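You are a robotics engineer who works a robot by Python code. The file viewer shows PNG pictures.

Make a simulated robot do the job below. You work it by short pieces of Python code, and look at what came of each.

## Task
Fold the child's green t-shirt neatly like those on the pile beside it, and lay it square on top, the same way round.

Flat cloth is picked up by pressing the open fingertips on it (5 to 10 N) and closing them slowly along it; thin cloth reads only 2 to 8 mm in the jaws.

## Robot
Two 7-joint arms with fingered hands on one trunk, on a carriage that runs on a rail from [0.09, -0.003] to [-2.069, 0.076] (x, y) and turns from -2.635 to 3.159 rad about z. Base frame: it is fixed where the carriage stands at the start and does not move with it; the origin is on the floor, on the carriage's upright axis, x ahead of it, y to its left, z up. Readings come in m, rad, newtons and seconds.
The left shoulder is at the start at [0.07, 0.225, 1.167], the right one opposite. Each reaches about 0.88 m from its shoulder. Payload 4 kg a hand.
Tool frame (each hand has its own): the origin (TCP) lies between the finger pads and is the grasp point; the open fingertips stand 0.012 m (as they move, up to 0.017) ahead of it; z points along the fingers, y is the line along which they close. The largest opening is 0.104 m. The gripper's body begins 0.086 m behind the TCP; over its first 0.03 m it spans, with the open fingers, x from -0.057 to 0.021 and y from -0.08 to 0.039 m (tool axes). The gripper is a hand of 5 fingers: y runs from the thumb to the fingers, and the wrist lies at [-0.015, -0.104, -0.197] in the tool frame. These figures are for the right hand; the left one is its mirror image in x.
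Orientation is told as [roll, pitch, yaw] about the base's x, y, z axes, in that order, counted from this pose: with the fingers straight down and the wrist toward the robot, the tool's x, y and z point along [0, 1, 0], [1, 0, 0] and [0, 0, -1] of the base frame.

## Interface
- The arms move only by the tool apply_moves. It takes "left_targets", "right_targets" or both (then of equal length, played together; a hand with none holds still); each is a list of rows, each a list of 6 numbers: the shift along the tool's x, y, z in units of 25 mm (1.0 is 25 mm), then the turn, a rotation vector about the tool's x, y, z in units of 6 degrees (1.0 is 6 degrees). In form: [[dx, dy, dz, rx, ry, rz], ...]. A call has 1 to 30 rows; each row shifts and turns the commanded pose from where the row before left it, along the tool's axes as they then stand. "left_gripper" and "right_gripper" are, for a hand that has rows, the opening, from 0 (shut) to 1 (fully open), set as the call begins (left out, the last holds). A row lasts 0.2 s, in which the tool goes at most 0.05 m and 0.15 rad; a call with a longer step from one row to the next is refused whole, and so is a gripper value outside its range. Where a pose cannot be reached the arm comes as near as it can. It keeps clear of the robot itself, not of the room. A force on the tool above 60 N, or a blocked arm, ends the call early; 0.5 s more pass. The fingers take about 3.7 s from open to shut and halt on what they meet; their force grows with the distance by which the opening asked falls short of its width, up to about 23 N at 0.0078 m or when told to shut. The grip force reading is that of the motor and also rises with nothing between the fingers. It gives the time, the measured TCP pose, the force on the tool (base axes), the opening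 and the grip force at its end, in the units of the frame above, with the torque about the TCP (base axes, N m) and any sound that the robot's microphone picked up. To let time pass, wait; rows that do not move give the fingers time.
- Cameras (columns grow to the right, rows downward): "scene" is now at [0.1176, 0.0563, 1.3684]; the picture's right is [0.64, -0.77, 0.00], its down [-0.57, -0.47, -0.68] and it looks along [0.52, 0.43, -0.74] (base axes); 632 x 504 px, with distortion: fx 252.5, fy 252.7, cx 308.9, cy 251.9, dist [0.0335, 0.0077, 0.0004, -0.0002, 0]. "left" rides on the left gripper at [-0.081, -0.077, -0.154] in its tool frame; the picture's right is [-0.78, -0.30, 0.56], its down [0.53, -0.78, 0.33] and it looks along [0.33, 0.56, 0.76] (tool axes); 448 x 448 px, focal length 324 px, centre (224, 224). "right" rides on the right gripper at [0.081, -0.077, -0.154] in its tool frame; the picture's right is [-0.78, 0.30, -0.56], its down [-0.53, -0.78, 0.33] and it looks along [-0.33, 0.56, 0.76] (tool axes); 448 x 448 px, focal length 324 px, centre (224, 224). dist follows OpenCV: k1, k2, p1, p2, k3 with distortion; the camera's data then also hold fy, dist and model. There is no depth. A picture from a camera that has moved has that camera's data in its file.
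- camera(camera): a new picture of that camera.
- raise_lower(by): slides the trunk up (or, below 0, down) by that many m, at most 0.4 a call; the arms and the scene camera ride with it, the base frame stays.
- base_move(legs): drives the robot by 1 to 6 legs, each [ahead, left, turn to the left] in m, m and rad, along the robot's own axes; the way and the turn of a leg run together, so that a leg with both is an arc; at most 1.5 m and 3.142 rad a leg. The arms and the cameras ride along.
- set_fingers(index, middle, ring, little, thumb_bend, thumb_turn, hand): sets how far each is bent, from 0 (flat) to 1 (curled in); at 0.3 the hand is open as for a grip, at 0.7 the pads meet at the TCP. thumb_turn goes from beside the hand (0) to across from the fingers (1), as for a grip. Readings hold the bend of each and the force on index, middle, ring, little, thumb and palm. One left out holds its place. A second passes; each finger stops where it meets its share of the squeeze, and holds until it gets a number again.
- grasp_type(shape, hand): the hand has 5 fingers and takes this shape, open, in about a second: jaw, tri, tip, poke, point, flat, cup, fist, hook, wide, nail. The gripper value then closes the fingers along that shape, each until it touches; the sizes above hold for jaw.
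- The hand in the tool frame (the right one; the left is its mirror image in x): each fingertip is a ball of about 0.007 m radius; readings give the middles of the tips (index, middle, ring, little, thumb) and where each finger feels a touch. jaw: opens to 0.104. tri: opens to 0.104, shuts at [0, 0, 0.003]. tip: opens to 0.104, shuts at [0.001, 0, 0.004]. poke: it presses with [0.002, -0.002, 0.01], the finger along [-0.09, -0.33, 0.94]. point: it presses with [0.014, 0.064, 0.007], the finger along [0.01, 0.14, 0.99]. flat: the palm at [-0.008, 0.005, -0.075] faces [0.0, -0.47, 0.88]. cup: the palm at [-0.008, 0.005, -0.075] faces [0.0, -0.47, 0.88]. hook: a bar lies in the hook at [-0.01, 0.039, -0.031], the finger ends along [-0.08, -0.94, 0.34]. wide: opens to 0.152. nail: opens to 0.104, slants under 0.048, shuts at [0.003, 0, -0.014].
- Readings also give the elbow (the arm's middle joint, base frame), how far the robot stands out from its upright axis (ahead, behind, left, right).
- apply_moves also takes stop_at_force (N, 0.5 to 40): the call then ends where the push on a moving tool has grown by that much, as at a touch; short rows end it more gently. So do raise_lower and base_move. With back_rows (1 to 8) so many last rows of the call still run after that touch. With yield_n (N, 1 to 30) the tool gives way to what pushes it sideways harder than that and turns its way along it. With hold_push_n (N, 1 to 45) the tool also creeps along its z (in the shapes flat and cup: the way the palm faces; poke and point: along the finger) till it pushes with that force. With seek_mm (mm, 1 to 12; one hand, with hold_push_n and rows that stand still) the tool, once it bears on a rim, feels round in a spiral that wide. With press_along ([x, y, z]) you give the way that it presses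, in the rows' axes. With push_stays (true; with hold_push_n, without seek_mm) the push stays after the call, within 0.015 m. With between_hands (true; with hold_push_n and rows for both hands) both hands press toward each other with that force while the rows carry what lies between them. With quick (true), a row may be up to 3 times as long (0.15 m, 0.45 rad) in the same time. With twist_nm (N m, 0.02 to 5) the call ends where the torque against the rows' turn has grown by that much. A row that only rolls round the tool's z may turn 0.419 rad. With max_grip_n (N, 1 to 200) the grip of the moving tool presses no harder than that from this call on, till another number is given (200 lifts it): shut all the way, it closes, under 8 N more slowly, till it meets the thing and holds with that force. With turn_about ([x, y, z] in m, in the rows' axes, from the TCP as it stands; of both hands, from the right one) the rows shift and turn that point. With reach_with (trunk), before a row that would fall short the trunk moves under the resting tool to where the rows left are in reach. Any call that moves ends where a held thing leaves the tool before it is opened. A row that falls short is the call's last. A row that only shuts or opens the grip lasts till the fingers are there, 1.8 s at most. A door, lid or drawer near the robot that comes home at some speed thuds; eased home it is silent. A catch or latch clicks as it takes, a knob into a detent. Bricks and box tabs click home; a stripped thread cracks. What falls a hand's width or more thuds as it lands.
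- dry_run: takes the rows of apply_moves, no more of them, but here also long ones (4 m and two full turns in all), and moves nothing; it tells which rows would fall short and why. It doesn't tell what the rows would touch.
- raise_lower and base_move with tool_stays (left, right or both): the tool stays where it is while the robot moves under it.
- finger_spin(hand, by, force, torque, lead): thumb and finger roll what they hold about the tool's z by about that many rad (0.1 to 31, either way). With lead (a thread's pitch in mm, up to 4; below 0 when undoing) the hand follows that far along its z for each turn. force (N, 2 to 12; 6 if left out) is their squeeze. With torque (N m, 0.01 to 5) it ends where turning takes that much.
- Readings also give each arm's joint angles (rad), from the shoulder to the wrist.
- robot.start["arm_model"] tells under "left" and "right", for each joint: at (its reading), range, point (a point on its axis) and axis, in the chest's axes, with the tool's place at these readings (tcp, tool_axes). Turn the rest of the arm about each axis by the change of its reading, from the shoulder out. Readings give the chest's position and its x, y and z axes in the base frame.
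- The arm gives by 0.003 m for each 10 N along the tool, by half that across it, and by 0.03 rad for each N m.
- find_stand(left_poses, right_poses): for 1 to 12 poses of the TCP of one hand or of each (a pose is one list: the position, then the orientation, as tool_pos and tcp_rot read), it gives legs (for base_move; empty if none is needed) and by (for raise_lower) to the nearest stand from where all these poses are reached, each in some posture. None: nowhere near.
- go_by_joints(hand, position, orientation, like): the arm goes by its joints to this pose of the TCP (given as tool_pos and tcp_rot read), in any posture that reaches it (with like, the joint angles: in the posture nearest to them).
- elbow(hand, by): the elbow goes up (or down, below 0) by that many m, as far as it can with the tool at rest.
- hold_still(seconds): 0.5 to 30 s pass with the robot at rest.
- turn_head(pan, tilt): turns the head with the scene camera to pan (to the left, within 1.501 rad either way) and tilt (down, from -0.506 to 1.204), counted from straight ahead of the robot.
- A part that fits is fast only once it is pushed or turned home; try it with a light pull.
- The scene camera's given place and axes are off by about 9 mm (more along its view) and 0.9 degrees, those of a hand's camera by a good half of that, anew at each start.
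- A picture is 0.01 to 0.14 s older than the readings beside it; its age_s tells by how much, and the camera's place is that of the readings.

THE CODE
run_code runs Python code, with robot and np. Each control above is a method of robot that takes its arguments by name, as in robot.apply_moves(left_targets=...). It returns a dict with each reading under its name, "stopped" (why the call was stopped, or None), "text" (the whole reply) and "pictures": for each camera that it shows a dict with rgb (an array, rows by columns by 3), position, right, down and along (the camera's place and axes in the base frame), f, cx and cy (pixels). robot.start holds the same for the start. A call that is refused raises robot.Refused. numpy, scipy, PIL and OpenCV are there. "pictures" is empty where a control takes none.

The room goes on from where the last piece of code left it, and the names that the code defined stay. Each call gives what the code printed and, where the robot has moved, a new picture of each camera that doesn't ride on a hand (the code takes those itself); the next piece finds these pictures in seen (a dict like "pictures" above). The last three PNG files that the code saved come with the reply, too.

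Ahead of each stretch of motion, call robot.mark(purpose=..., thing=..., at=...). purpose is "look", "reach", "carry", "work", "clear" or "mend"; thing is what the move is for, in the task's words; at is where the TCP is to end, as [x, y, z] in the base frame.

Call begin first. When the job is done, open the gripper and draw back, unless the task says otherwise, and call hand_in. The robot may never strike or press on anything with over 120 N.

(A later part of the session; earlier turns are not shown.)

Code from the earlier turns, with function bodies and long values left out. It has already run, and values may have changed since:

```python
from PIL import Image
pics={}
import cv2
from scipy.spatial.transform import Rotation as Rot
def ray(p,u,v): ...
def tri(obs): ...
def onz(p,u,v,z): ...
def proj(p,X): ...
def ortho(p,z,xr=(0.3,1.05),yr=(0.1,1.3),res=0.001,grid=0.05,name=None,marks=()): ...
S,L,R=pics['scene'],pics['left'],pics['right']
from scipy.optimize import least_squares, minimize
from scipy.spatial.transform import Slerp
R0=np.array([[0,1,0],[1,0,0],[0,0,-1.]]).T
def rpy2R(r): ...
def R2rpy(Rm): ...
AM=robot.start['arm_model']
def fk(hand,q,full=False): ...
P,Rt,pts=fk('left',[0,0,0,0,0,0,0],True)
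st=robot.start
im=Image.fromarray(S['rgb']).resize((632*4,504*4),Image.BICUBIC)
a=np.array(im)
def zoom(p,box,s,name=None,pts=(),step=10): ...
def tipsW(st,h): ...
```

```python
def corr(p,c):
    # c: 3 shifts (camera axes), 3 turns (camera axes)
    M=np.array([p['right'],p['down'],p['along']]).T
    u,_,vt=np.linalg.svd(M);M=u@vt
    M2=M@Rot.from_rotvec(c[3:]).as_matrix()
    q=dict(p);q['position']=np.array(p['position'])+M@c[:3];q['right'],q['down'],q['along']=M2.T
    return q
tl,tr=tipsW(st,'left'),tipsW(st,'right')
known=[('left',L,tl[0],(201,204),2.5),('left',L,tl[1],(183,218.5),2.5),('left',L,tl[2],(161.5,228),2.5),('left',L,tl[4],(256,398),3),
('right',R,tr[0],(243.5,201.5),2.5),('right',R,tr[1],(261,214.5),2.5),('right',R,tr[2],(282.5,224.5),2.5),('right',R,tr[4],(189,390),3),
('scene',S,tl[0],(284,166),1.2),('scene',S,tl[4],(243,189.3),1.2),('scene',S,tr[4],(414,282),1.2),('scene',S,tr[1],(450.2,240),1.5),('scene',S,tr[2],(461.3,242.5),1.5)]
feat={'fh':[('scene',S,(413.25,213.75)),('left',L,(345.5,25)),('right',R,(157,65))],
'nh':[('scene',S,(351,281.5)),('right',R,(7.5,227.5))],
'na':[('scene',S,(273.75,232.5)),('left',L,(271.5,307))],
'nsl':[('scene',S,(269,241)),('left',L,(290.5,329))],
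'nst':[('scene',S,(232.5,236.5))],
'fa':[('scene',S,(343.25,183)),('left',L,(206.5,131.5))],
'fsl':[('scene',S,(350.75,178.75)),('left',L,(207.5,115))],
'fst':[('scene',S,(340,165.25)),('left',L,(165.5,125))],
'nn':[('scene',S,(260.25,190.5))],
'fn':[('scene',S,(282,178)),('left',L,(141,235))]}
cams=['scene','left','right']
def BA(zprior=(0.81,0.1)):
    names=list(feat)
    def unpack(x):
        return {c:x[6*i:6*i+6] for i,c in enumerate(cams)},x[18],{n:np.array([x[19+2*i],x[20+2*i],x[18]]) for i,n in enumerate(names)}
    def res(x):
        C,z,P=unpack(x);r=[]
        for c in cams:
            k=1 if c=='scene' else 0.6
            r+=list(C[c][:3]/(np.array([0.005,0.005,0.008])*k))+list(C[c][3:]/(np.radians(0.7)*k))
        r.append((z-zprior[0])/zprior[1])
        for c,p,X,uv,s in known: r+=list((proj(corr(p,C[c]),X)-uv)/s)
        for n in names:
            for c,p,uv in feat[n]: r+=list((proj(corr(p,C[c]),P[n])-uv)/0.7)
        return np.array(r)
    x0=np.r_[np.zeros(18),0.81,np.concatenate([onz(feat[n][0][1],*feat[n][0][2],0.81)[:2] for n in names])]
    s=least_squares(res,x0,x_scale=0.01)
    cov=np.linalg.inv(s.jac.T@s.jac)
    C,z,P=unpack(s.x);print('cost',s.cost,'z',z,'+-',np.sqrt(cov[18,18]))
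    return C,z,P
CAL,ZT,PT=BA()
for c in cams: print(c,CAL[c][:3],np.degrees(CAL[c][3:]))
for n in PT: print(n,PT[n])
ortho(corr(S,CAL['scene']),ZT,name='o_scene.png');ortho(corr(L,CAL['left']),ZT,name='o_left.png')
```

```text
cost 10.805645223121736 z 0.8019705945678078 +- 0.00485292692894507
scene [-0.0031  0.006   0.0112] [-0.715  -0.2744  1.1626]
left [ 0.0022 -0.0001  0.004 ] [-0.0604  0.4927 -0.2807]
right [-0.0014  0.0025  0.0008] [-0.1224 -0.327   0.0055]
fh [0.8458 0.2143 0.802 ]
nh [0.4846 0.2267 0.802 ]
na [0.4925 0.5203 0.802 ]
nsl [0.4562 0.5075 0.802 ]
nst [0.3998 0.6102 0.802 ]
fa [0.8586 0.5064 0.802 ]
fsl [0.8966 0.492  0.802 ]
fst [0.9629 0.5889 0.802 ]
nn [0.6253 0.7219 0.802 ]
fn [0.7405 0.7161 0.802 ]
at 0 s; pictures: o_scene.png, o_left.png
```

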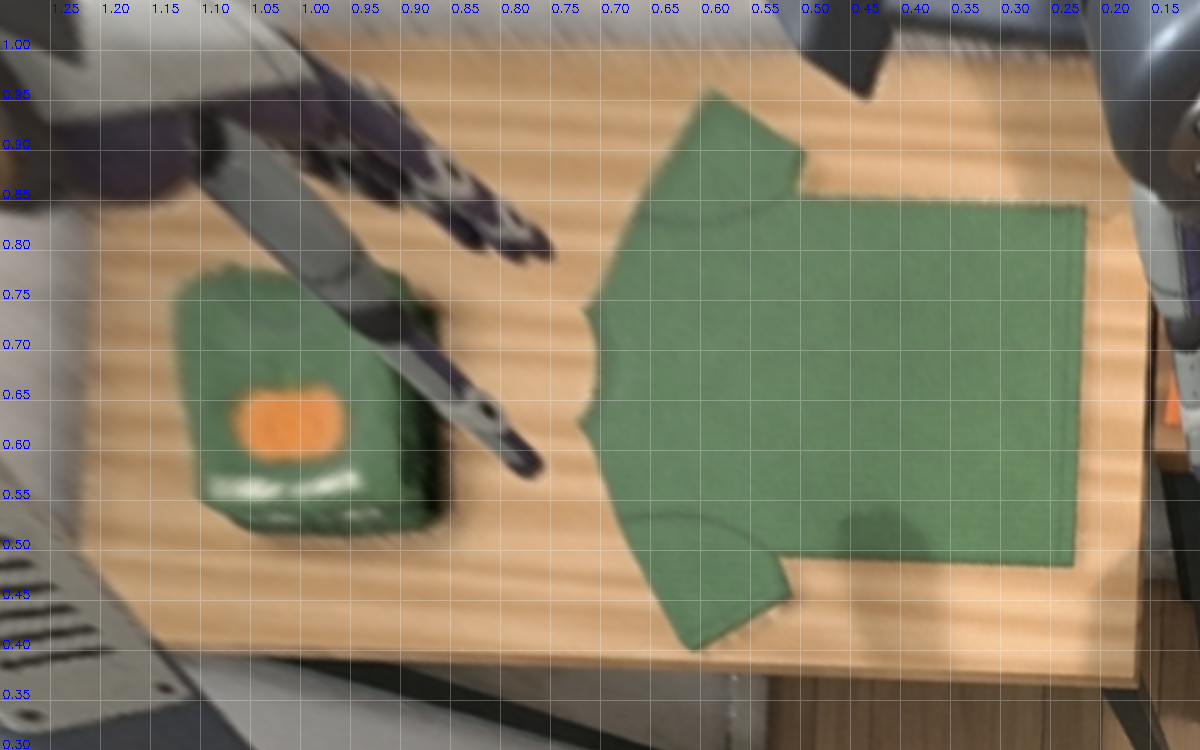

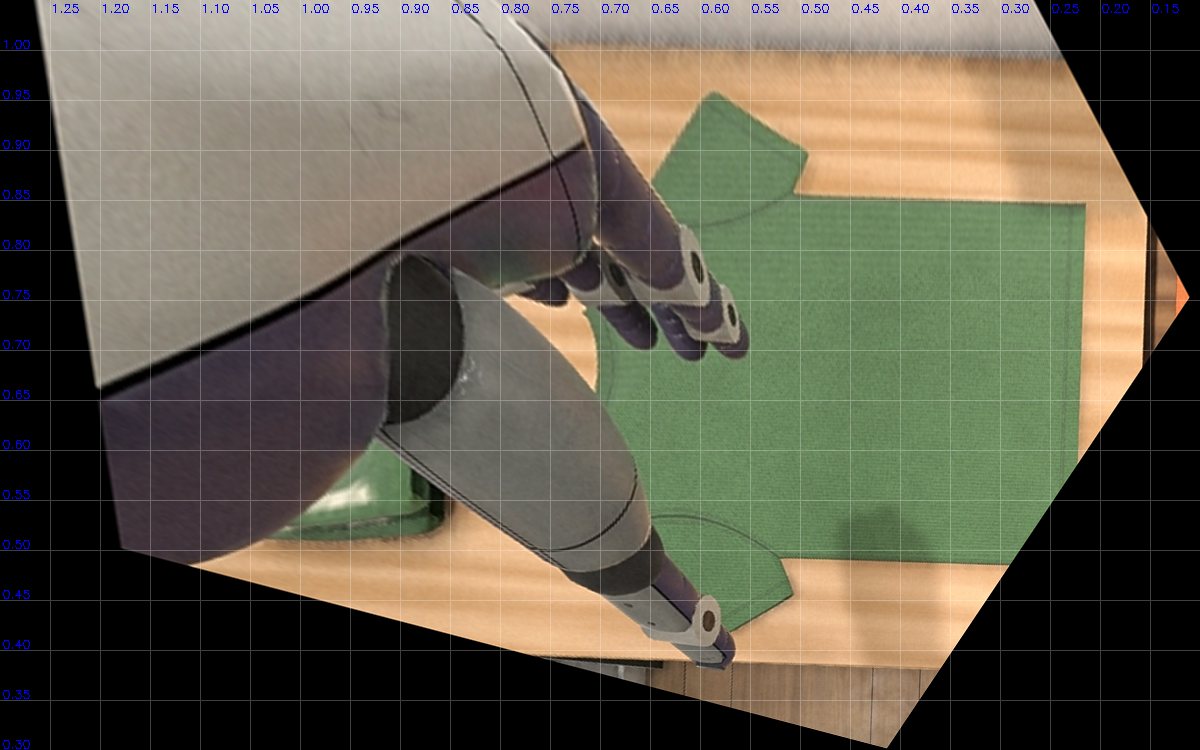

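```python
P0l=np.array(st['left_tool_pos']);R0l=rpy2R(st['left_tcp_rot'])
Lc=corr(L,CAL['left'])
camL=dict(t=R0l.T@(Lc['position']-P0l),M=R0l.T@np.array([Lc['right'],Lc['down'],Lc['along']]).T)
def camat(P,Rm,cam=camL):
    M=Rm@cam['M'];return dict(position=np.array(P)+Rm@cam['t'],right=M[:,0],down=M[:,1],along=M[:,2],f=324.1,cx=224,cy=224)
pilec=np.array([[0.52,0.865,0.83],[0.755,0.865,0.83],[0.755,1.06,0.83],[0.515,1.06,0.83]])
for P,r in [((0.43,0.62,1.05),(0,0,0.5)),((0.43,0.62,1.05),(0,0,1.0)),((0.43,0.70,1.05),(0,0,1.0)),((0.43,0.75,1.0),(0,0,1.1)),((0.43,0.62,0.9),(0,0,0.9)),((0.43,0.75,1.0),(0,-0.3,1.1))]:
    print(P,r,proj(camat(P,rpy2R(r)),pilec).round().tolist())
def chest(base,zc):
    return np.array([base[0],base[1],zc]),Rot.from_euler('z',base[2]).as_matrix()
def ik(hand,P,Rm,base,zc,q0,w=0.02):
    c,Rc=chest(base,zc);Pl=Rc.T@(np.array(P)-c);Rl=Rc.T@Rm
    rg=np.array(AM[hand]['range']);q0=np.clip(q0,rg[:,0]+0.021,rg[:,1]-0.021)
    def f(q):
        p,r=fk(hand,q);return np.r_[(p-Pl)*10,Rot.from_matrix(r@Rl.T).as_rotvec()*2,w*(q-q0)]
    s=least_squares(f,q0,bounds=(rg[:,0]+0.02,rg[:,1]-0.02));e=f(s.x)
    return s.x,np.linalg.norm(e[:3])/10,np.linalg.norm(e[3:6])/2
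ql,qr=np.array(st['left_joint angles']),np.array(st['right_joint angles'])
for base,zc in [((0,0,0),1.167),((0.09,0,0),1.167),((0.09,0,0.2),1.167),((0.09,0,0.2),1.1)]:
    print(base,zc)
    q=ql
    for P,r in [((0.43,0.72,1.02),(0,0,1.05)),((0.45,0.575,0.812),(0,0,0.3)),((0.31,0.575,0.87),(0,0,0.3)),((0.58,0.575,0.82),(0,0,0)),((0.765,0.565,0.812),(0,0,0))]:
        q,e,er=ik('left',P,rpy2R(r),base,zc,q);print(' L',P,q.round(2),round(e,3),round(er,3))
    q=qr
    for P,r in [((0.515,0.255,0.812),(0,0,0.2)),((0.375,0.255,0.85),(0,0,0.2)),((0.49,0.255,0.82),(0,0,0.2)),((0.675,0.245,0.812),(0,0,0.2))]:
        q,e,er=ik('right',P,rpy2R(r),base,zc,q);print(' R',P,q.round(2),round(e,3),round(er,3))
```

```text
(0.43, 0.62, 1.05) (0, 0, 0.5) [[176.0, 253.0], [197.0, 129.0], [127.0, 152.0], [100.0, 260.0]]
(0.43, 0.62, 1.05) (0, 0, 1.0) [[222.0, 186.0], [295.0, 59.0], [215.0, 55.0], [154.0, 159.0]]
(0.43, 0.7, 1.05) (0, 0, 1.0) [[260.0, 203.0], [341.0, 61.0], [244.0, 56.0], [178.0, 170.0]]
(0.43, 0.75, 1.0) (0, 0, 1.1) [[282.0, 195.0], [398.0, 26.0], [276.0, 18.0], [189.0, 148.0]]
(0.43, 0.62, 0.9) (0, 0, 0.9) [[141.0, 150.0], [222.0, -9.0], [140.0, 12.0], [73.0, 136.0]]
(0.43, 0.75, 1.0) (0, -0.3, 1.1) [[313.0, 242.0], [436.0, 93.0], [321.0, 92.0], [231.0, 200.0]]
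(0, 0, 0) 1.167
 L (0.43, 0.72, 1.02) [-0.03  1.3   0.52  1.51  0.77 -1.55  0.73] 0.0 0.0
 L (0.45, 0.575, 0.812) [-0.32  0.97  0.41  1.72  0.87 -1.05  0.23] 0.0 0.0
 L (0.31, 0.575, 0.87) [-0.69  0.69  1.    2.06  1.02 -1.28  0.01] 0.0 0.0
 L (0.58, 0.575, 0.82) [ 0.44  0.71  0.25  1.21  0.78 -1.26 -0.44] 0.0 0.0
 L (0.765, 0.565, 0.812) [ 1.22  0.52 -0.01  0.12  0.59 -0.74 -0.71] 0.026 0.11
 R (0.515, 0.255, 0.812) [ 1.42 -0.38 -1.93  1.09 -2.25  1.15 -1.58] 0.0 0.0
 R (0.375, 0.255, 0.85) [ 1.39 -0.38 -1.81  1.53 -2.37  1.53 -1.33] 0.0 0.0
 R (0.49, 0.255, 0.82) [ 1.36 -0.35 -1.83  1.2  -2.36  1.27 -1.57] 0.0 0.0
 R (0.675, 0.245, 0.812) [ 1.25 -0.38 -1.57  0.58 -2.41  0.87 -2.11] 0.025 0.106
(0.09, 0, 0) 1.167
 L (0.43, 0.72, 1.02) [-0.21  1.06  0.98  1.71  0.64 -1.74  0.5 ] 0.0 0.0
 L (0.45, 0.575, 0.812) [-0.43  0.64  0.77  1.91  0.83 -1.25 -0.05] 0.0 0.0
 L (0.31, 0.575, 0.87) [-0.7   0.44  1.23  2.14  1.1  -1.41 -0.25] 0.0 0.0
 L (0.58, 0.575, 0.82) [ 0.1   0.71  0.49  1.52  0.86 -1.34 -0.41] 0.0 0.0
 L (0.765, 0.565, 0.812) [ 0.86  0.58  0.15  0.7   0.59 -1.12 -0.59] 0.0 0.0
 R (0.515, 0.255, 0.812) [ 1.41 -0.38 -1.92  1.37 -2.33  1.33 -1.36] 0.0 0.0
 R (0.375, 0.255, 0.85) [ 0.9  -0.38 -1.63  1.7  -2.84  1.9  -1.53] 0.005 0.03
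 R (0.49, 0.255, 0.82) [ 0.98 -0.32 -1.56  1.44 -2.8   1.64 -1.68] 0.0 0.0
 R (0.675, 0.245, 0.812) [ 1.14 -0.38 -1.45  0.82 -2.63  1.17 -2.01] 0.0 0.0
(0.09, 0, 0.2) 1.167
 L (0.43, 0.72, 1.02) [ 0.15  1.32  0.25  1.65  0.86 -1.54  0.77] 0.0 0.0
 L (0.45, 0.575, 0.812) [-0.28  1.04  0.23  1.85  0.9  -1.    0.27] 0.0 0.0
 L (0.31, 0.575, 0.87) [-0.7   0.73  0.92  2.14  1.08 -1.25 -0.04] 0.0 0.0
 L (0.58, 0.575, 0.82) [ 0.41  0.63  0.13  1.41  0.79 -1.32 -0.4 ] 0.0 0.0
 L (0.765, 0.565, 0.812) [ 1.24  0.36 -0.07  0.14  0.61 -0.86 -0.73] 0.002 0.011
 R (0.515, 0.255, 0.812) [ 1.47 -0.18 -1.95  1.54 -2.31  1.39 -1.2 ] 0.0 0.0
 R (0.375, 0.255, 0.85) [ 1.47 -0.35 -1.88  1.77 -2.25  1.69 -0.95] 0.0 0.0
 R (0.49, 0.255, 0.82) [ 1.48 -0.2  -1.94  1.6  -2.3   1.44 -1.15] 0.0 0.0
 R (0.675, 0.245, 0.812) [ 1.46 -0.11 -1.93  1.12 -2.22  1.09 -1.6 ] 0.0 0.0
(0.09, 0, 0.2) 1.1
 L (0.43, 0.72, 1.02) [-0.14  1.61  0.45  1.6   1.13 -1.46  0.85] 0.0 0.0
 L (0.45, 0.575, 0.812) [-0.41  1.24  0.38  1.93  1.04 -1.02  0.38] 0.0 0.0
 L (0.31, 0.575, 0.87) [-0.7   0.83  1.07  2.19  1.19 -1.4   0.03] 0.0 0.0
 L (0.58, 0.575, 0.82) [ 0.5   0.69  0.12  1.48  0.82 -1.46 -0.32] 0.0 0.0
 L (0.765, 0.565, 0.812) [ 1.2   0.4  -0.13  0.44  0.6  -1.09 -0.57] 0.0 0.001
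 R (0.515, 0.255, 0.812) [ 1.59 -0.15 -1.86  1.62 -2.2   1.46 -1.24] 0.0 0.0
 R (0.375, 0.255, 0.85) [ 1.63 -0.34 -1.75  1.83 -2.1   1.73 -0.97] 0.0 0.0
 R (0.49, 0.255, 0.82) [ 1.6  -0.18 -1.84  1.67 -2.19  1.5  -1.19] 0.0 0.0
 R (0.675, 0.245, 0.812) [ 1.56 -0.07 -1.86  1.21 -2.15  1.18 -1.64] 0.0 0.0
at 0 s; pictures: none, as the robot has not moved
```

```python
LOG=[]
ST=dict(st)
def upd(r,show=True):
    global ST
    for k,v in r.items():
        if k not in('pictures','text'): ST[k]=v
    if show:
        print('t',r.get('time_s'),'stopped:',r.get('stopped'),'base',r.get('robot x, y, heading'),'chest',r.get('chest position'))
        for h in['left','right']:
            if h+'_tool_pos' in r: print(' ',h,r[h+'_tool_pos'],r[h+'_tcp_rot'],'F',r[h+'_contact_force'],'w',r[h+'_grip_width'],'g',r[h+'_grip_force'],'ff',r.get(h+'_finger forces'),'q',r.get(h+'_joint angles'))
        for line in r.get('text','').split('\n'):
            k=line.split(':')[0]
            if not (k.startswith('left_') or k.startswith('right_') or k in('time_s','trunk travel left (down, up)','robot x, y, heading','stands out','chest position','chest axes','head pan, tilt')): print('  >>',line)
    return r
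def pose(h): return np.array(ST[h+'_tool_pos'],float),rpy2R(ST[h+'_tcp_rot'])
def mkrows(start,poses):
    P,Rm=start;rows=[]
    for P2,R2 in poses:
        d=Rm.T@(np.array(P2)-P)/0.025;w=Rot.from_matrix(Rm.T@R2).as_rotvec()/np.radians(6)
        rows.append([float(x) for x in np.r_[d,w]]);P,Rm=np.array(P2),R2
    return rows
from scipy.interpolate import PchipInterpolator
from scipy.spatial.transform import RotationSpline
def path(start,wps,n,ease=0.6,knots=None):
    # smooth path through waypoints [(P,R)], n rows
    Ps=np.array([start[0]]+[w[0] for w in wps],float);Rs=Rot.from_matrix([start[1]]+[w[1] for w in wps])
    if knots is None:
        d=np.maximum(np.linalg.norm(np.diff(Ps,axis=0),axis=1),(Rs[:-1].inv()*Rs[1:]).magnitude()/3)+1e-6
        k=np.r_[0,np.cumsum(d)]/d.sum()
    else: k=np.array(knots,float)
    t=np.arange(1,n+1)/n;s=np.clip((1-ease)*t+ease*(0.5-0.5*np.cos(np.pi*t)),0,k[-1])
    Pp=PchipInterpolator(k,Ps)(s);Rr=Slerp(k,Rs)(s).as_matrix()
    return list(zip(Pp,Rr))
def chk(rows):
    a=np.array(rows);return round(np.linalg.norm(a[:,:3],axis=1).max()*0.025,4),round(np.linalg.norm(a[:,3:],axis=1).max()*np.radians(6),3)
def move(left=None,right=None,dry=False,show=True,**kw):
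    a={}
    if left is not None: a['left_targets']=mkrows(pose('left'),left)
    if right is not None: a['right_targets']=mkrows(pose('right'),right)
    if dry:
        print([chk(v) for v in a.values()]);r=robot.dry_run(**a);print(r['text']);return r
    r=robot.apply_moves(**a,**kw);LOG.append(r);return upd(r,show)
PIC=[]
def snap(c):
    r=robot.camera(camera=c);p=r['pictures'][c];p=dict(p);p['cam']=c;p['st']={k:v for k,v in ST.items()};PIC.append(p);return p
def cc(p): return corr(p,CAL[p['cam']])
def save(p,name,s=2):
    im=Image.fromarray(p['rgb']);im.resize((im.width*s,im.height*s),Image.LANCZOS).save(name)
for c,p in pics.items(): p['cam']=c
robot.mark(purpose='reach',thing='green t-shirt (near sleeve and hem corner)',at=[0.40,0.54,1.058])
r=upd(robot.base_move(legs=[[0.09,-0.003,0],[0,0,0.25]]))
S1,L1,R1=snap('scene'),snap('left'),snap('right')
save(L1,'left.png');save(R1,'right.png');save(S1,'scene.png')
```

```text
t 2.3 stopped: None base [0.0884, -0.0038, 0.237] chest [0.0891, -0.003, 1.1672]
  left [0.4022, 0.5378, 1.0575] [0.0, 0.0, 0.241] F [-0.2, 0.1, 0.0] w 0.1037 g 0.0 ff [0.0, 0.1, 0.1, 0.1, 0.0, 0.0] q [0.024, 1.21, 0.552, 2.098, 1.269, -1.632, 0.318]
  right [0.5, 0.1836, 1.0451] [0.0, 0.0, 0.241] F [0.2, 0.0, -0.2] w 0.1037 g 0.0 ff [0.0, 0.0, 0.0, 0.0, 0.1, 0.0] q [1.866, 0.124, -1.592, 1.946, -1.918, 1.639, -1.326]
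at 2 s; pictures: scene, left.png, right.png, scene.png
```

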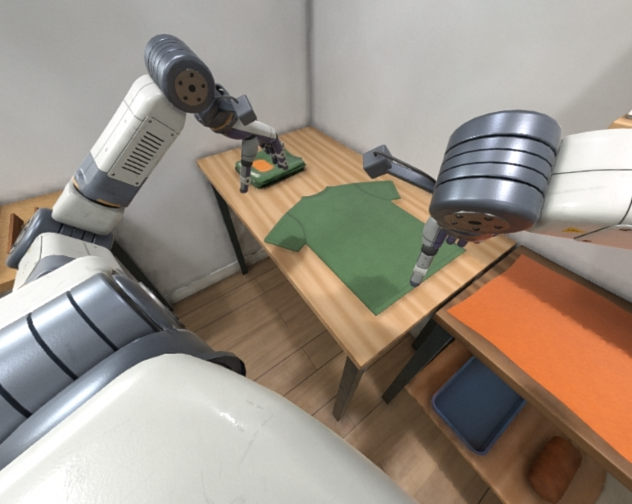

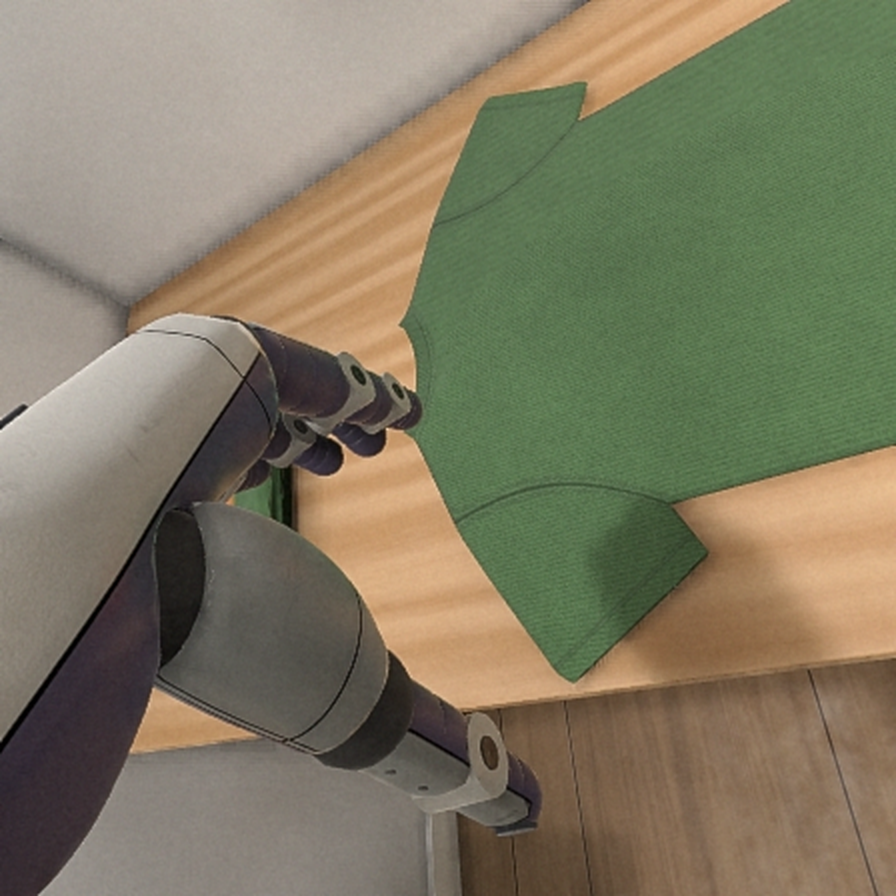

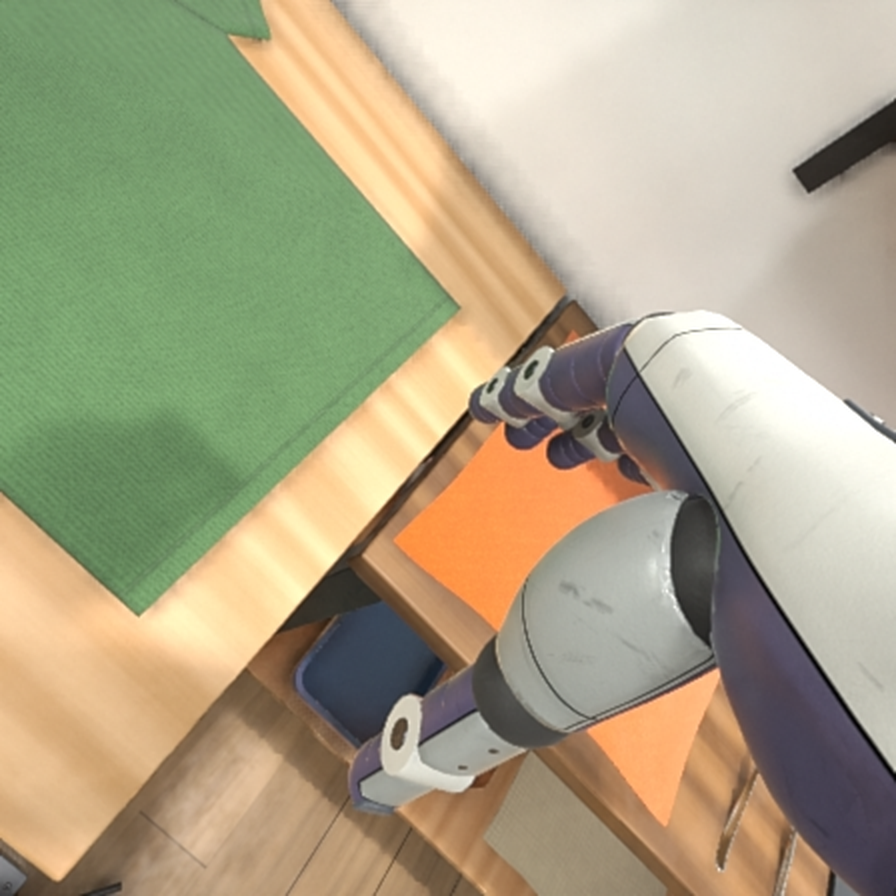

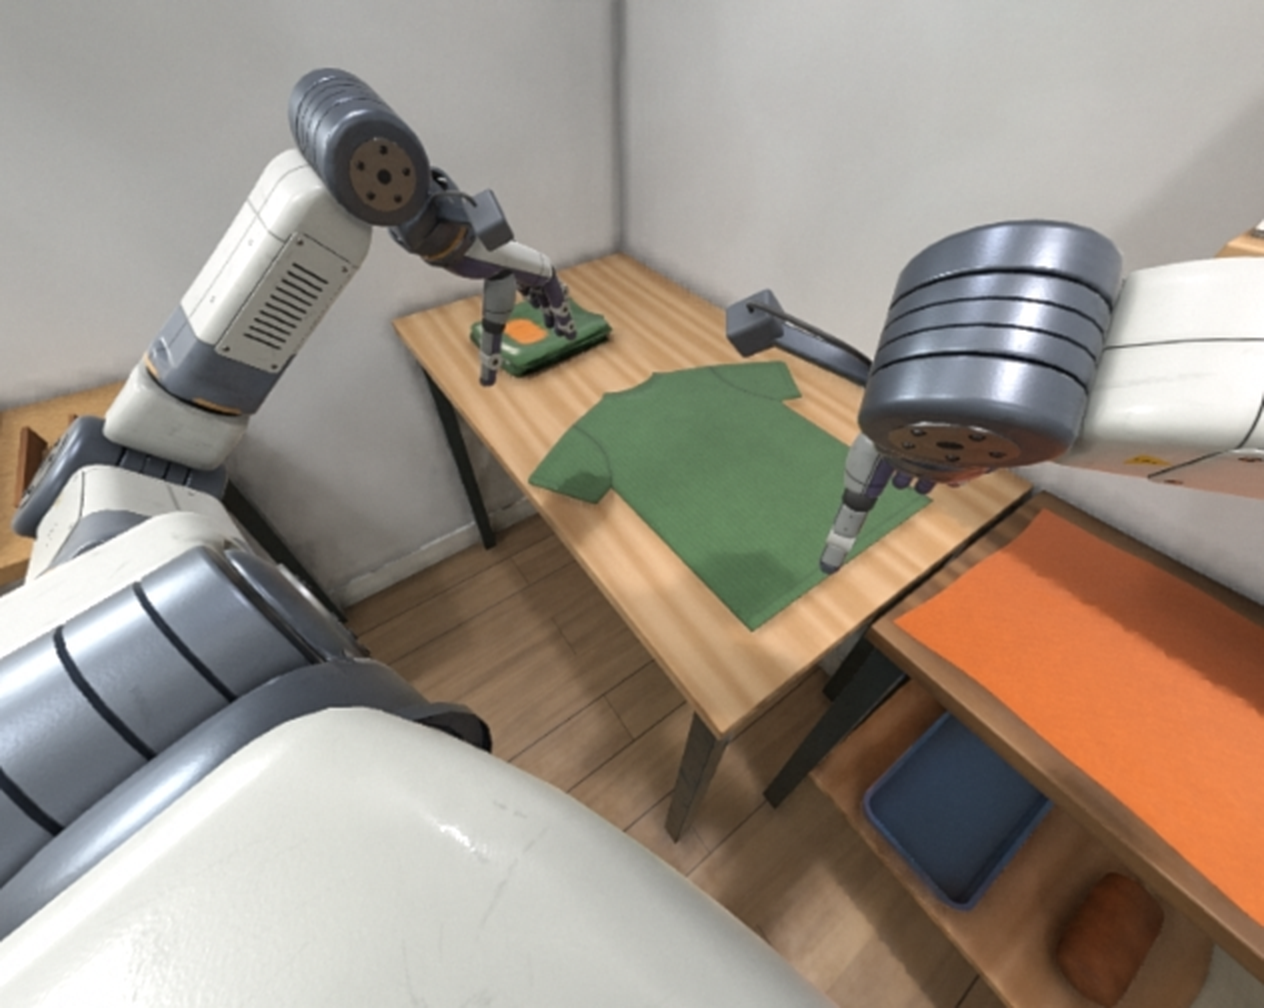

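```python
h2=lambda u,v:(u/2-0.25,v/2-0.25)
for n,uv in dict(fsl=(586,82),fa=(579,121),fst=(486,99),fn=(399,324),na=(673,503),nsl=(709,552),nst=(574,683)).items(): feat[n].append(('left',L1,h2(*uv)))
for n,uv in dict(fh=(460,307),nh=(139,616),fa=(228,35),fsl=(269,40)).items(): feat[n].append(('right',R1,h2(*uv)))
for n,uv in dict(nh=(752,630),na=(614,489),nsl=(600,503),nst=(529,483),nn=(604,393),fn=(655,372),fst=(785,362),fsl=(802,398),fa=(783,402),fh=(931,502)).items(): feat[n].append(('scene',S1,h2(*uv)))
CAL,ZT,PT=BA()
for c in cams: print(c,CAL[c][:3],np.degrees(CAL[c][3:]))
for n in PT: print(n,PT[n])
Rl=rpy2R((0,-0.2,1.05))
print(proj(camat((0.44,0.72,1.02),Rl),pilec).round())
pl=path(pose('left'),[((0.44,0.72,1.02),Rl)],9)
move(left=pl,dry=True)
robot.mark(purpose='look',thing='pile of folded shirts',at=[0.44,0.72,1.02])
move(left=pl,left_gripper=0.45)
L2,S2=snap('left'),snap('scene');save(L2,'left.png',3)
```

```text
cost 24.74608370529513 z 0.8016417234379388 +- 0.002971386354549906
scene [-0.0051  0.0066  0.0104] [-0.676  -0.1306  0.8997]
left [0.0022 0.0003 0.0051] [ 0.0988  0.5412 -0.3901]
right [-0.0016  0.0027  0.0005] [-0.0586 -0.2412  0.0455]
fh [0.8472 0.2143 0.8016]
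nh [0.4852 0.2268 0.8016]
na [0.4935 0.5188 0.8016]
nsl [0.4575 0.5063 0.8016]
nst [0.3982 0.6066 0.8016]
fa [0.8602 0.5066 0.8016]
fsl [0.8979 0.4918 0.8016]
fst [0.9631 0.5886 0.8016]
nn [0.6249 0.722  0.8016]
fn [0.7409 0.7163 0.8016]
[[283. 234.]
 [384.  93.]
 [284.  89.]
 [206. 196.]]
[(np.float64(0.0282), np.float64(0.124))]
every row is in reach
left fingertips at the last pose, as now bent (base frame): [[0.474, 0.767, 1.029], [0.46, 0.776, 1.028], [0.445, 0.785, 1.032], [0.429, 0.786, 1.05], [0.412, 0.67, 1.006]]
t 5.2 stopped: None base [0.0885, -0.0038, 0.239] chest [0.0895, -0.0033, 1.1667]
  left [0.4405, 0.7191, 1.02] [0.0, -0.202, 1.047] F [0.0, 0.0, 0.1] w 0.0465 g 0.1 ff [0.0, 0.0, 0.1, 0.1, 0.0, 0.1] q [0.183, 1.278, 0.155, 1.766, 0.665, -1.419, 0.876]
  right [0.5004, 0.1834, 1.0449] [0.0, 0.0, 0.241] F [0.1, 0.0, -0.1] w 0.1037 g 0.0 ff [0.0, 0.1, 0.1, 0.0, 0.0, 0.1] q [1.868, 0.124, -1.59, 1.946, -1.916, 1.639, -1.326]
  >> left joints allow a turn about the tool's z of: [2.443, -0.873]
at 5 s; pictures: scene, left.png
```

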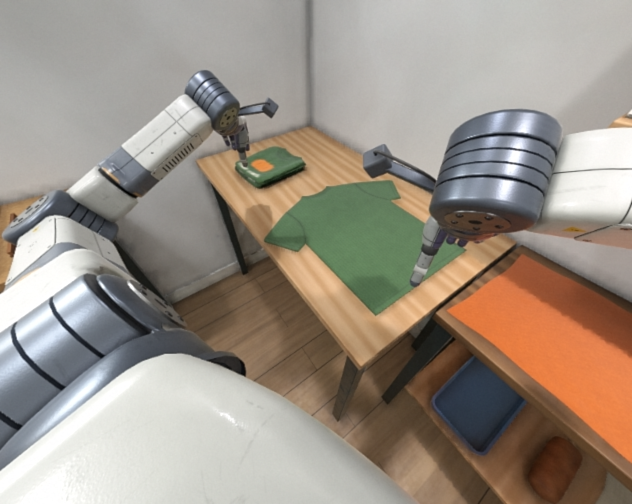

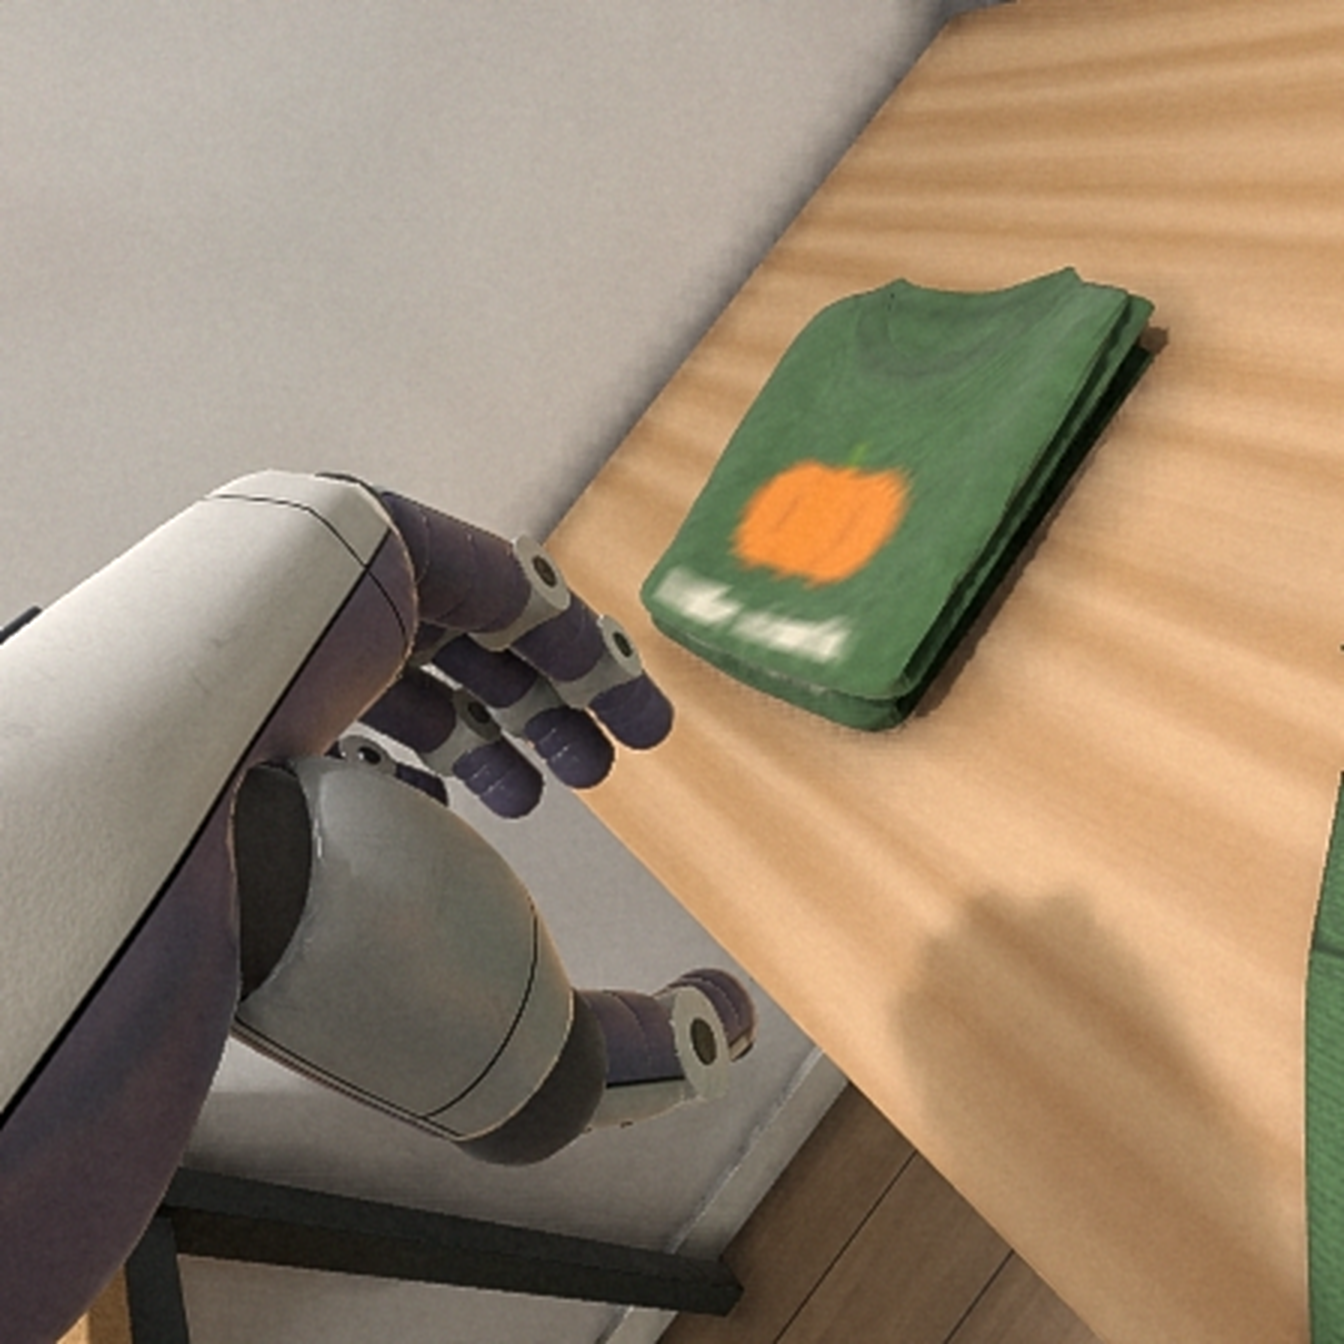

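```python
h3=lambda u,v:(u/3-1/3,v/3-1/3)
def blob(p,box):
    u0,v0,u1,v1=box;a=p['rgb'][v0:v1,u0:u1].astype(float)
    m=(a[...,0]-a[...,2]>130)&(a[...,0]-a[...,1]>70)
    vv,uu=np.nonzero(m);return uu.mean()+u0,vv.mean()+v0,m.sum()
b0=blob(S,(200,158,230,176));b2=blob(S2,(248,157,276,175));bl=blob(L2,(235,145,310,205));print(b0,b2,bl)
print(tri([(cc(S),*b0[:2]),(cc(S2),*b2[:2]),(cc(L2),*bl[:2])]))
a=ortho(cc(L2),ZT,xr=(0.45,0.85),yr=(0.8,1.15),res=0.0005);b=ortho(cc(L2),0.835,xr=(0.45,0.85),yr=(0.8,1.15),res=0.0005)
Image.fromarray(np.hstack([a,b])).save('a.png')
a=ortho(cc(S2),ZT,xr=(0.45,0.85),yr=(0.8,1.15),res=0.0005);b=ortho(cc(S2),0.835,xr=(0.45,0.85),yr=(0.8,1.15),res=0.0005)
Image.fromarray(np.hstack([a,b])).save('b.png')
zoom(L2,(200,75,400,255),6,'c.png')
```

```text
(np.float64(212.85585585585585), np.float64(165.95495495495496), np.int64(111)) (np.float64(261.4684684684685), np.float64(165.04504504504504), np.int64(111)) (np.float64(272.7836879432624), np.float64(173.15460992907802), np.int64(1410))
(array([0.5932, 0.9488, 0.8352]), [np.float64(0.0021018159773887003), np.float64(0.0005617730273691119), np.float64(0.0026275506162658654)])
at 5 s; pictures: a.png, b.png, c.png
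```

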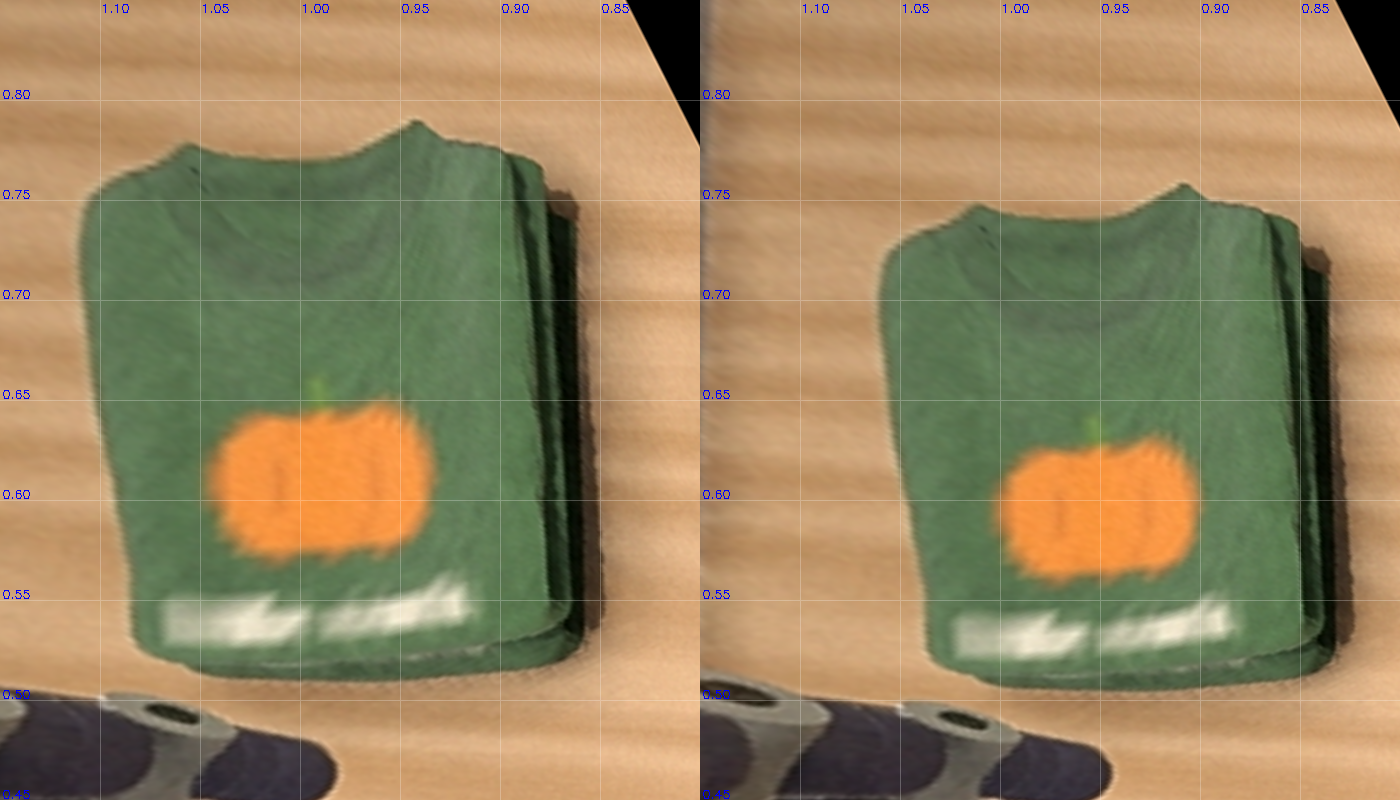

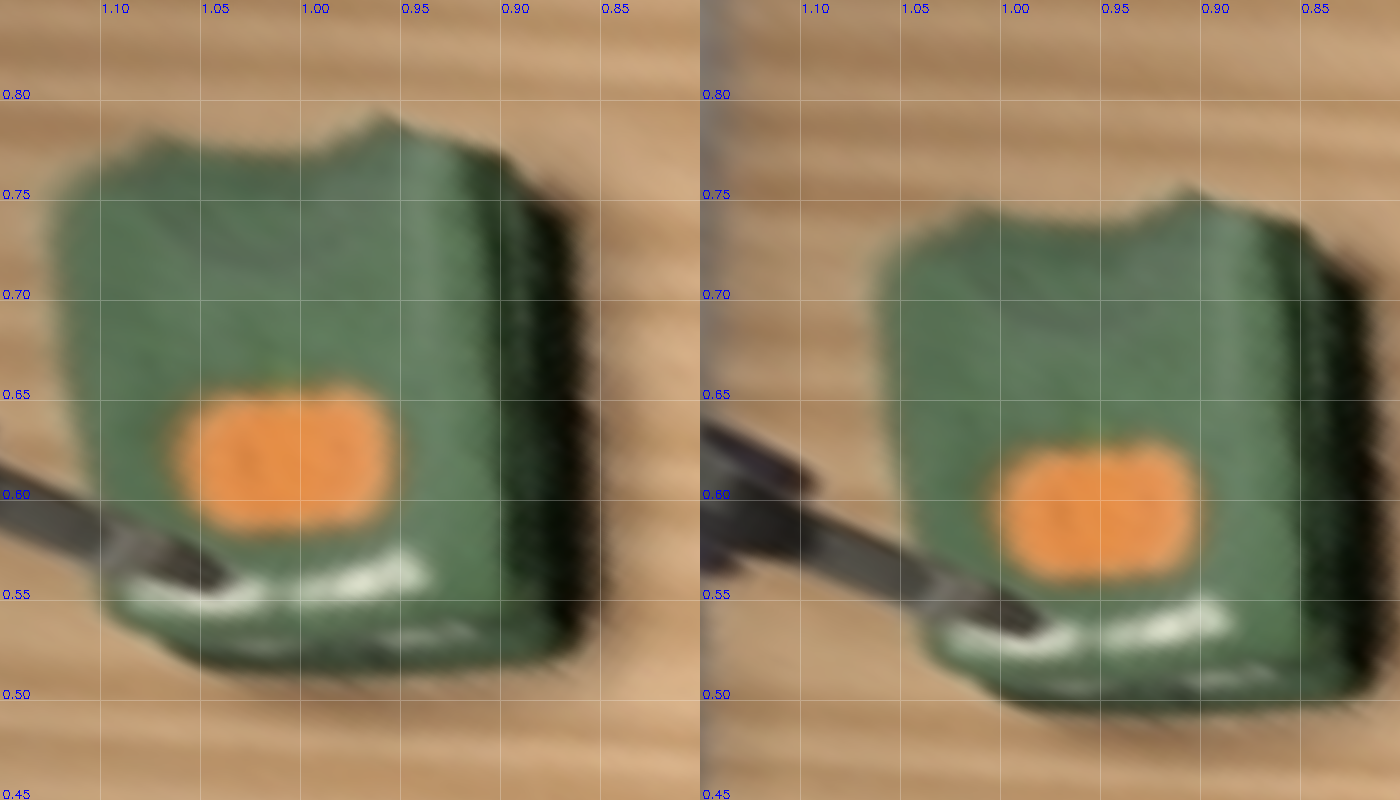

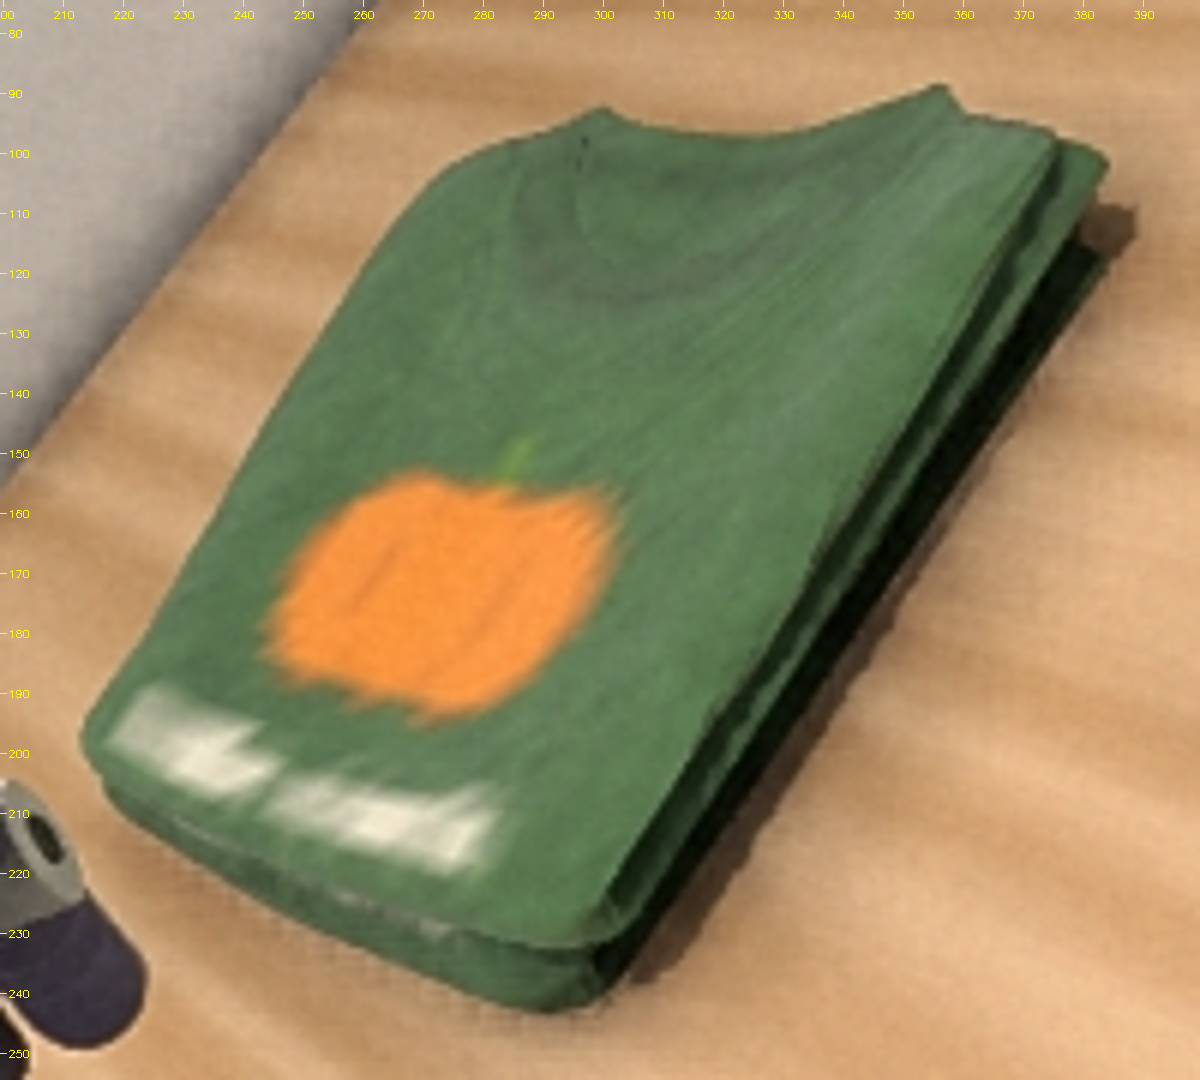

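```python
print(ST['left_fingertips'],ST['left_bend'])
YAW=-0.035
Rg=rpy2R((0,0,YAW))
tl_=np.array([0.444,0.597,ZT+0.035]);tr_=np.array([0.519,0.248,ZT+0.035])
pl=path(pose('left'),[((0.444,0.61,0.90),rpy2R((0,0,0.15))),(tl_,Rg)],14)
pr=path(pose('right'),[((0.517,0.243,0.90),rpy2R((0,0,0.05))),(tr_,Rg)],14)
move(left=pl,right=pr,dry=True)
pl2=pl+[(tl_+[-0.05*i,0,0.01],Rg) for i in (1,2,3)]
pr2=pr+[(tr_+[-0.05*i,0,0.0],Rg) for i in (1,2,3)]
move(left=pl2,right=pr2,dry=True)
```

```text
[[-0.0054, 0.0308, 0.0038], [0.0113, 0.0307, 0.0042], [0.0276, 0.0309, -0.0004], [0.0421, 0.0338, -0.012], [0.0006, -0.0311, 0.0029]] [0.52, 0.52, 0.52, 0.52, 0.51, 1.0]
[(np.float64(0.0226), np.float64(0.106)), (np.float64(0.0209), np.float64(0.026))]
every row is in reach
left fingertips at the last pose, as now bent (base frame): [[0.474, 0.591, 0.833], [0.476, 0.608, 0.833], [0.476, 0.624, 0.837], [0.479, 0.639, 0.849], [0.413, 0.598, 0.834]]
right fingertips at the last pose, as now bent (base frame): [[0.577, 0.252, 0.834], [0.577, 0.235, 0.833], [0.577, 0.218, 0.837], [0.574, 0.203, 0.856], [0.46, 0.25, 0.835]]
[(np.float64(0.051), np.float64(0.106)), (np.float64(0.05), np.float64(0.026))]
every row is in reach
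left fingertips at the last pose, as now bent (base frame): [[0.324, 0.59, 0.843], [0.325, 0.607, 0.843], [0.326, 0.623, 0.847], [0.328, 0.638, 0.859], [0.263, 0.598, 0.844]]
right fingertips at the last pose, as now bent (base frame): [[0.427, 0.252, 0.834], [0.427, 0.235, 0.833], [0.427, 0.218, 0.837], [0.424, 0.203, 0.856], [0.31, 0.25, 0.835]]
at 5 s; pictures: scene
```

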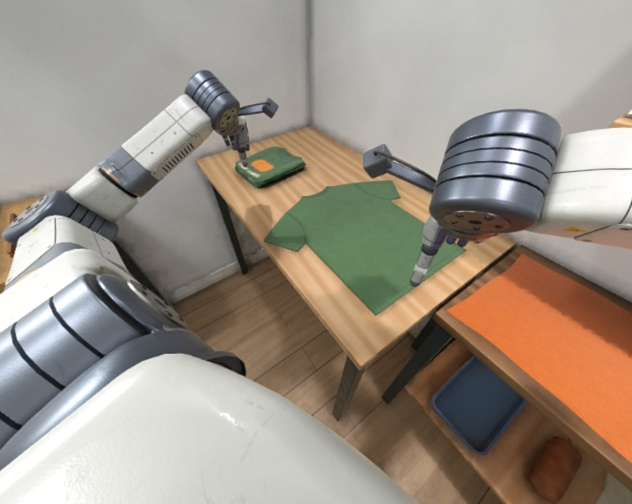

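```python
tl_=np.array([0.444,0.597,ZT+0.03]);tr_=np.array([0.519,0.248,ZT+0.03])
pl=path(pose('left'),[((0.444,0.61,0.90),rpy2R((0,0,0.15))),(tl_,Rg)],13)
pr=path(pose('right'),[((0.517,0.243,0.90),rpy2R((0,0,0.05))),(tr_,Rg)],13)
robot.mark(purpose='reach',thing='green t-shirt: near sleeve and near hem corner',at=list(tl_))
move(left=pl,right=pr,right_gripper=0.42)
def snaps():
    return snap('scene'),snap('left'),snap('right')
def marked(p,pts,s=2):
    a=np.array(Image.fromarray(p['rgb']).resize((p['rgb'].shape[1]*s,p['rgb'].shape[0]*s),Image.LANCZOS))
    for X in pts:
        u=proj(cc(p),X);cv2.circle(a,(int((u[0]+.5)*s),int((u[1]+.5)*s)),3,(255,0,0),-1)
    return a
S3,L3,R3=snaps()
def foot(h,z): 
    t=tipsW(ST,h)[[0,1,4]].copy();t[:,2]=z;return list(t)
Image.fromarray(np.hstack([marked(L3,list(PT.values())+foot('left',ZT)),marked(R3,list(PT.values())+foot('right',ZT))])).save('a.png')
```

```text
t 9.0 stopped: None base [0.0885, -0.0038, 0.239] chest [0.0895, -0.0033, 1.1674]
  left [0.444, 0.5978, 0.8315] [-0.002, 0.002, -0.026] F [0.0, -0.1, 0.1] w 0.0465 g 0.2 ff [0.1, 0.0, 0.0, 0.0, 0.1, 0.0] q [-0.098, 1.045, 0.197, 1.674, 1.246, -1.079, -0.314]
  right [0.5189, 0.2478, 0.8321] [-0.002, 0.004, -0.033] F [0.1, -0.2, 0.1] w 0.0426 g 0.1 ff [0.0, 0.0, 0.1, 0.0, 0.0, 0.1] q [1.276, -0.124, -1.698, 1.525, -2.456, 1.717, -1.197]
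  >> left joints allow a turn about the tool's z of: [2.793, -1.92]
  >> right joints allow a turn about the tool's z of: [0.698, -1.571]
at 9 s; pictures: scene, a.png
```

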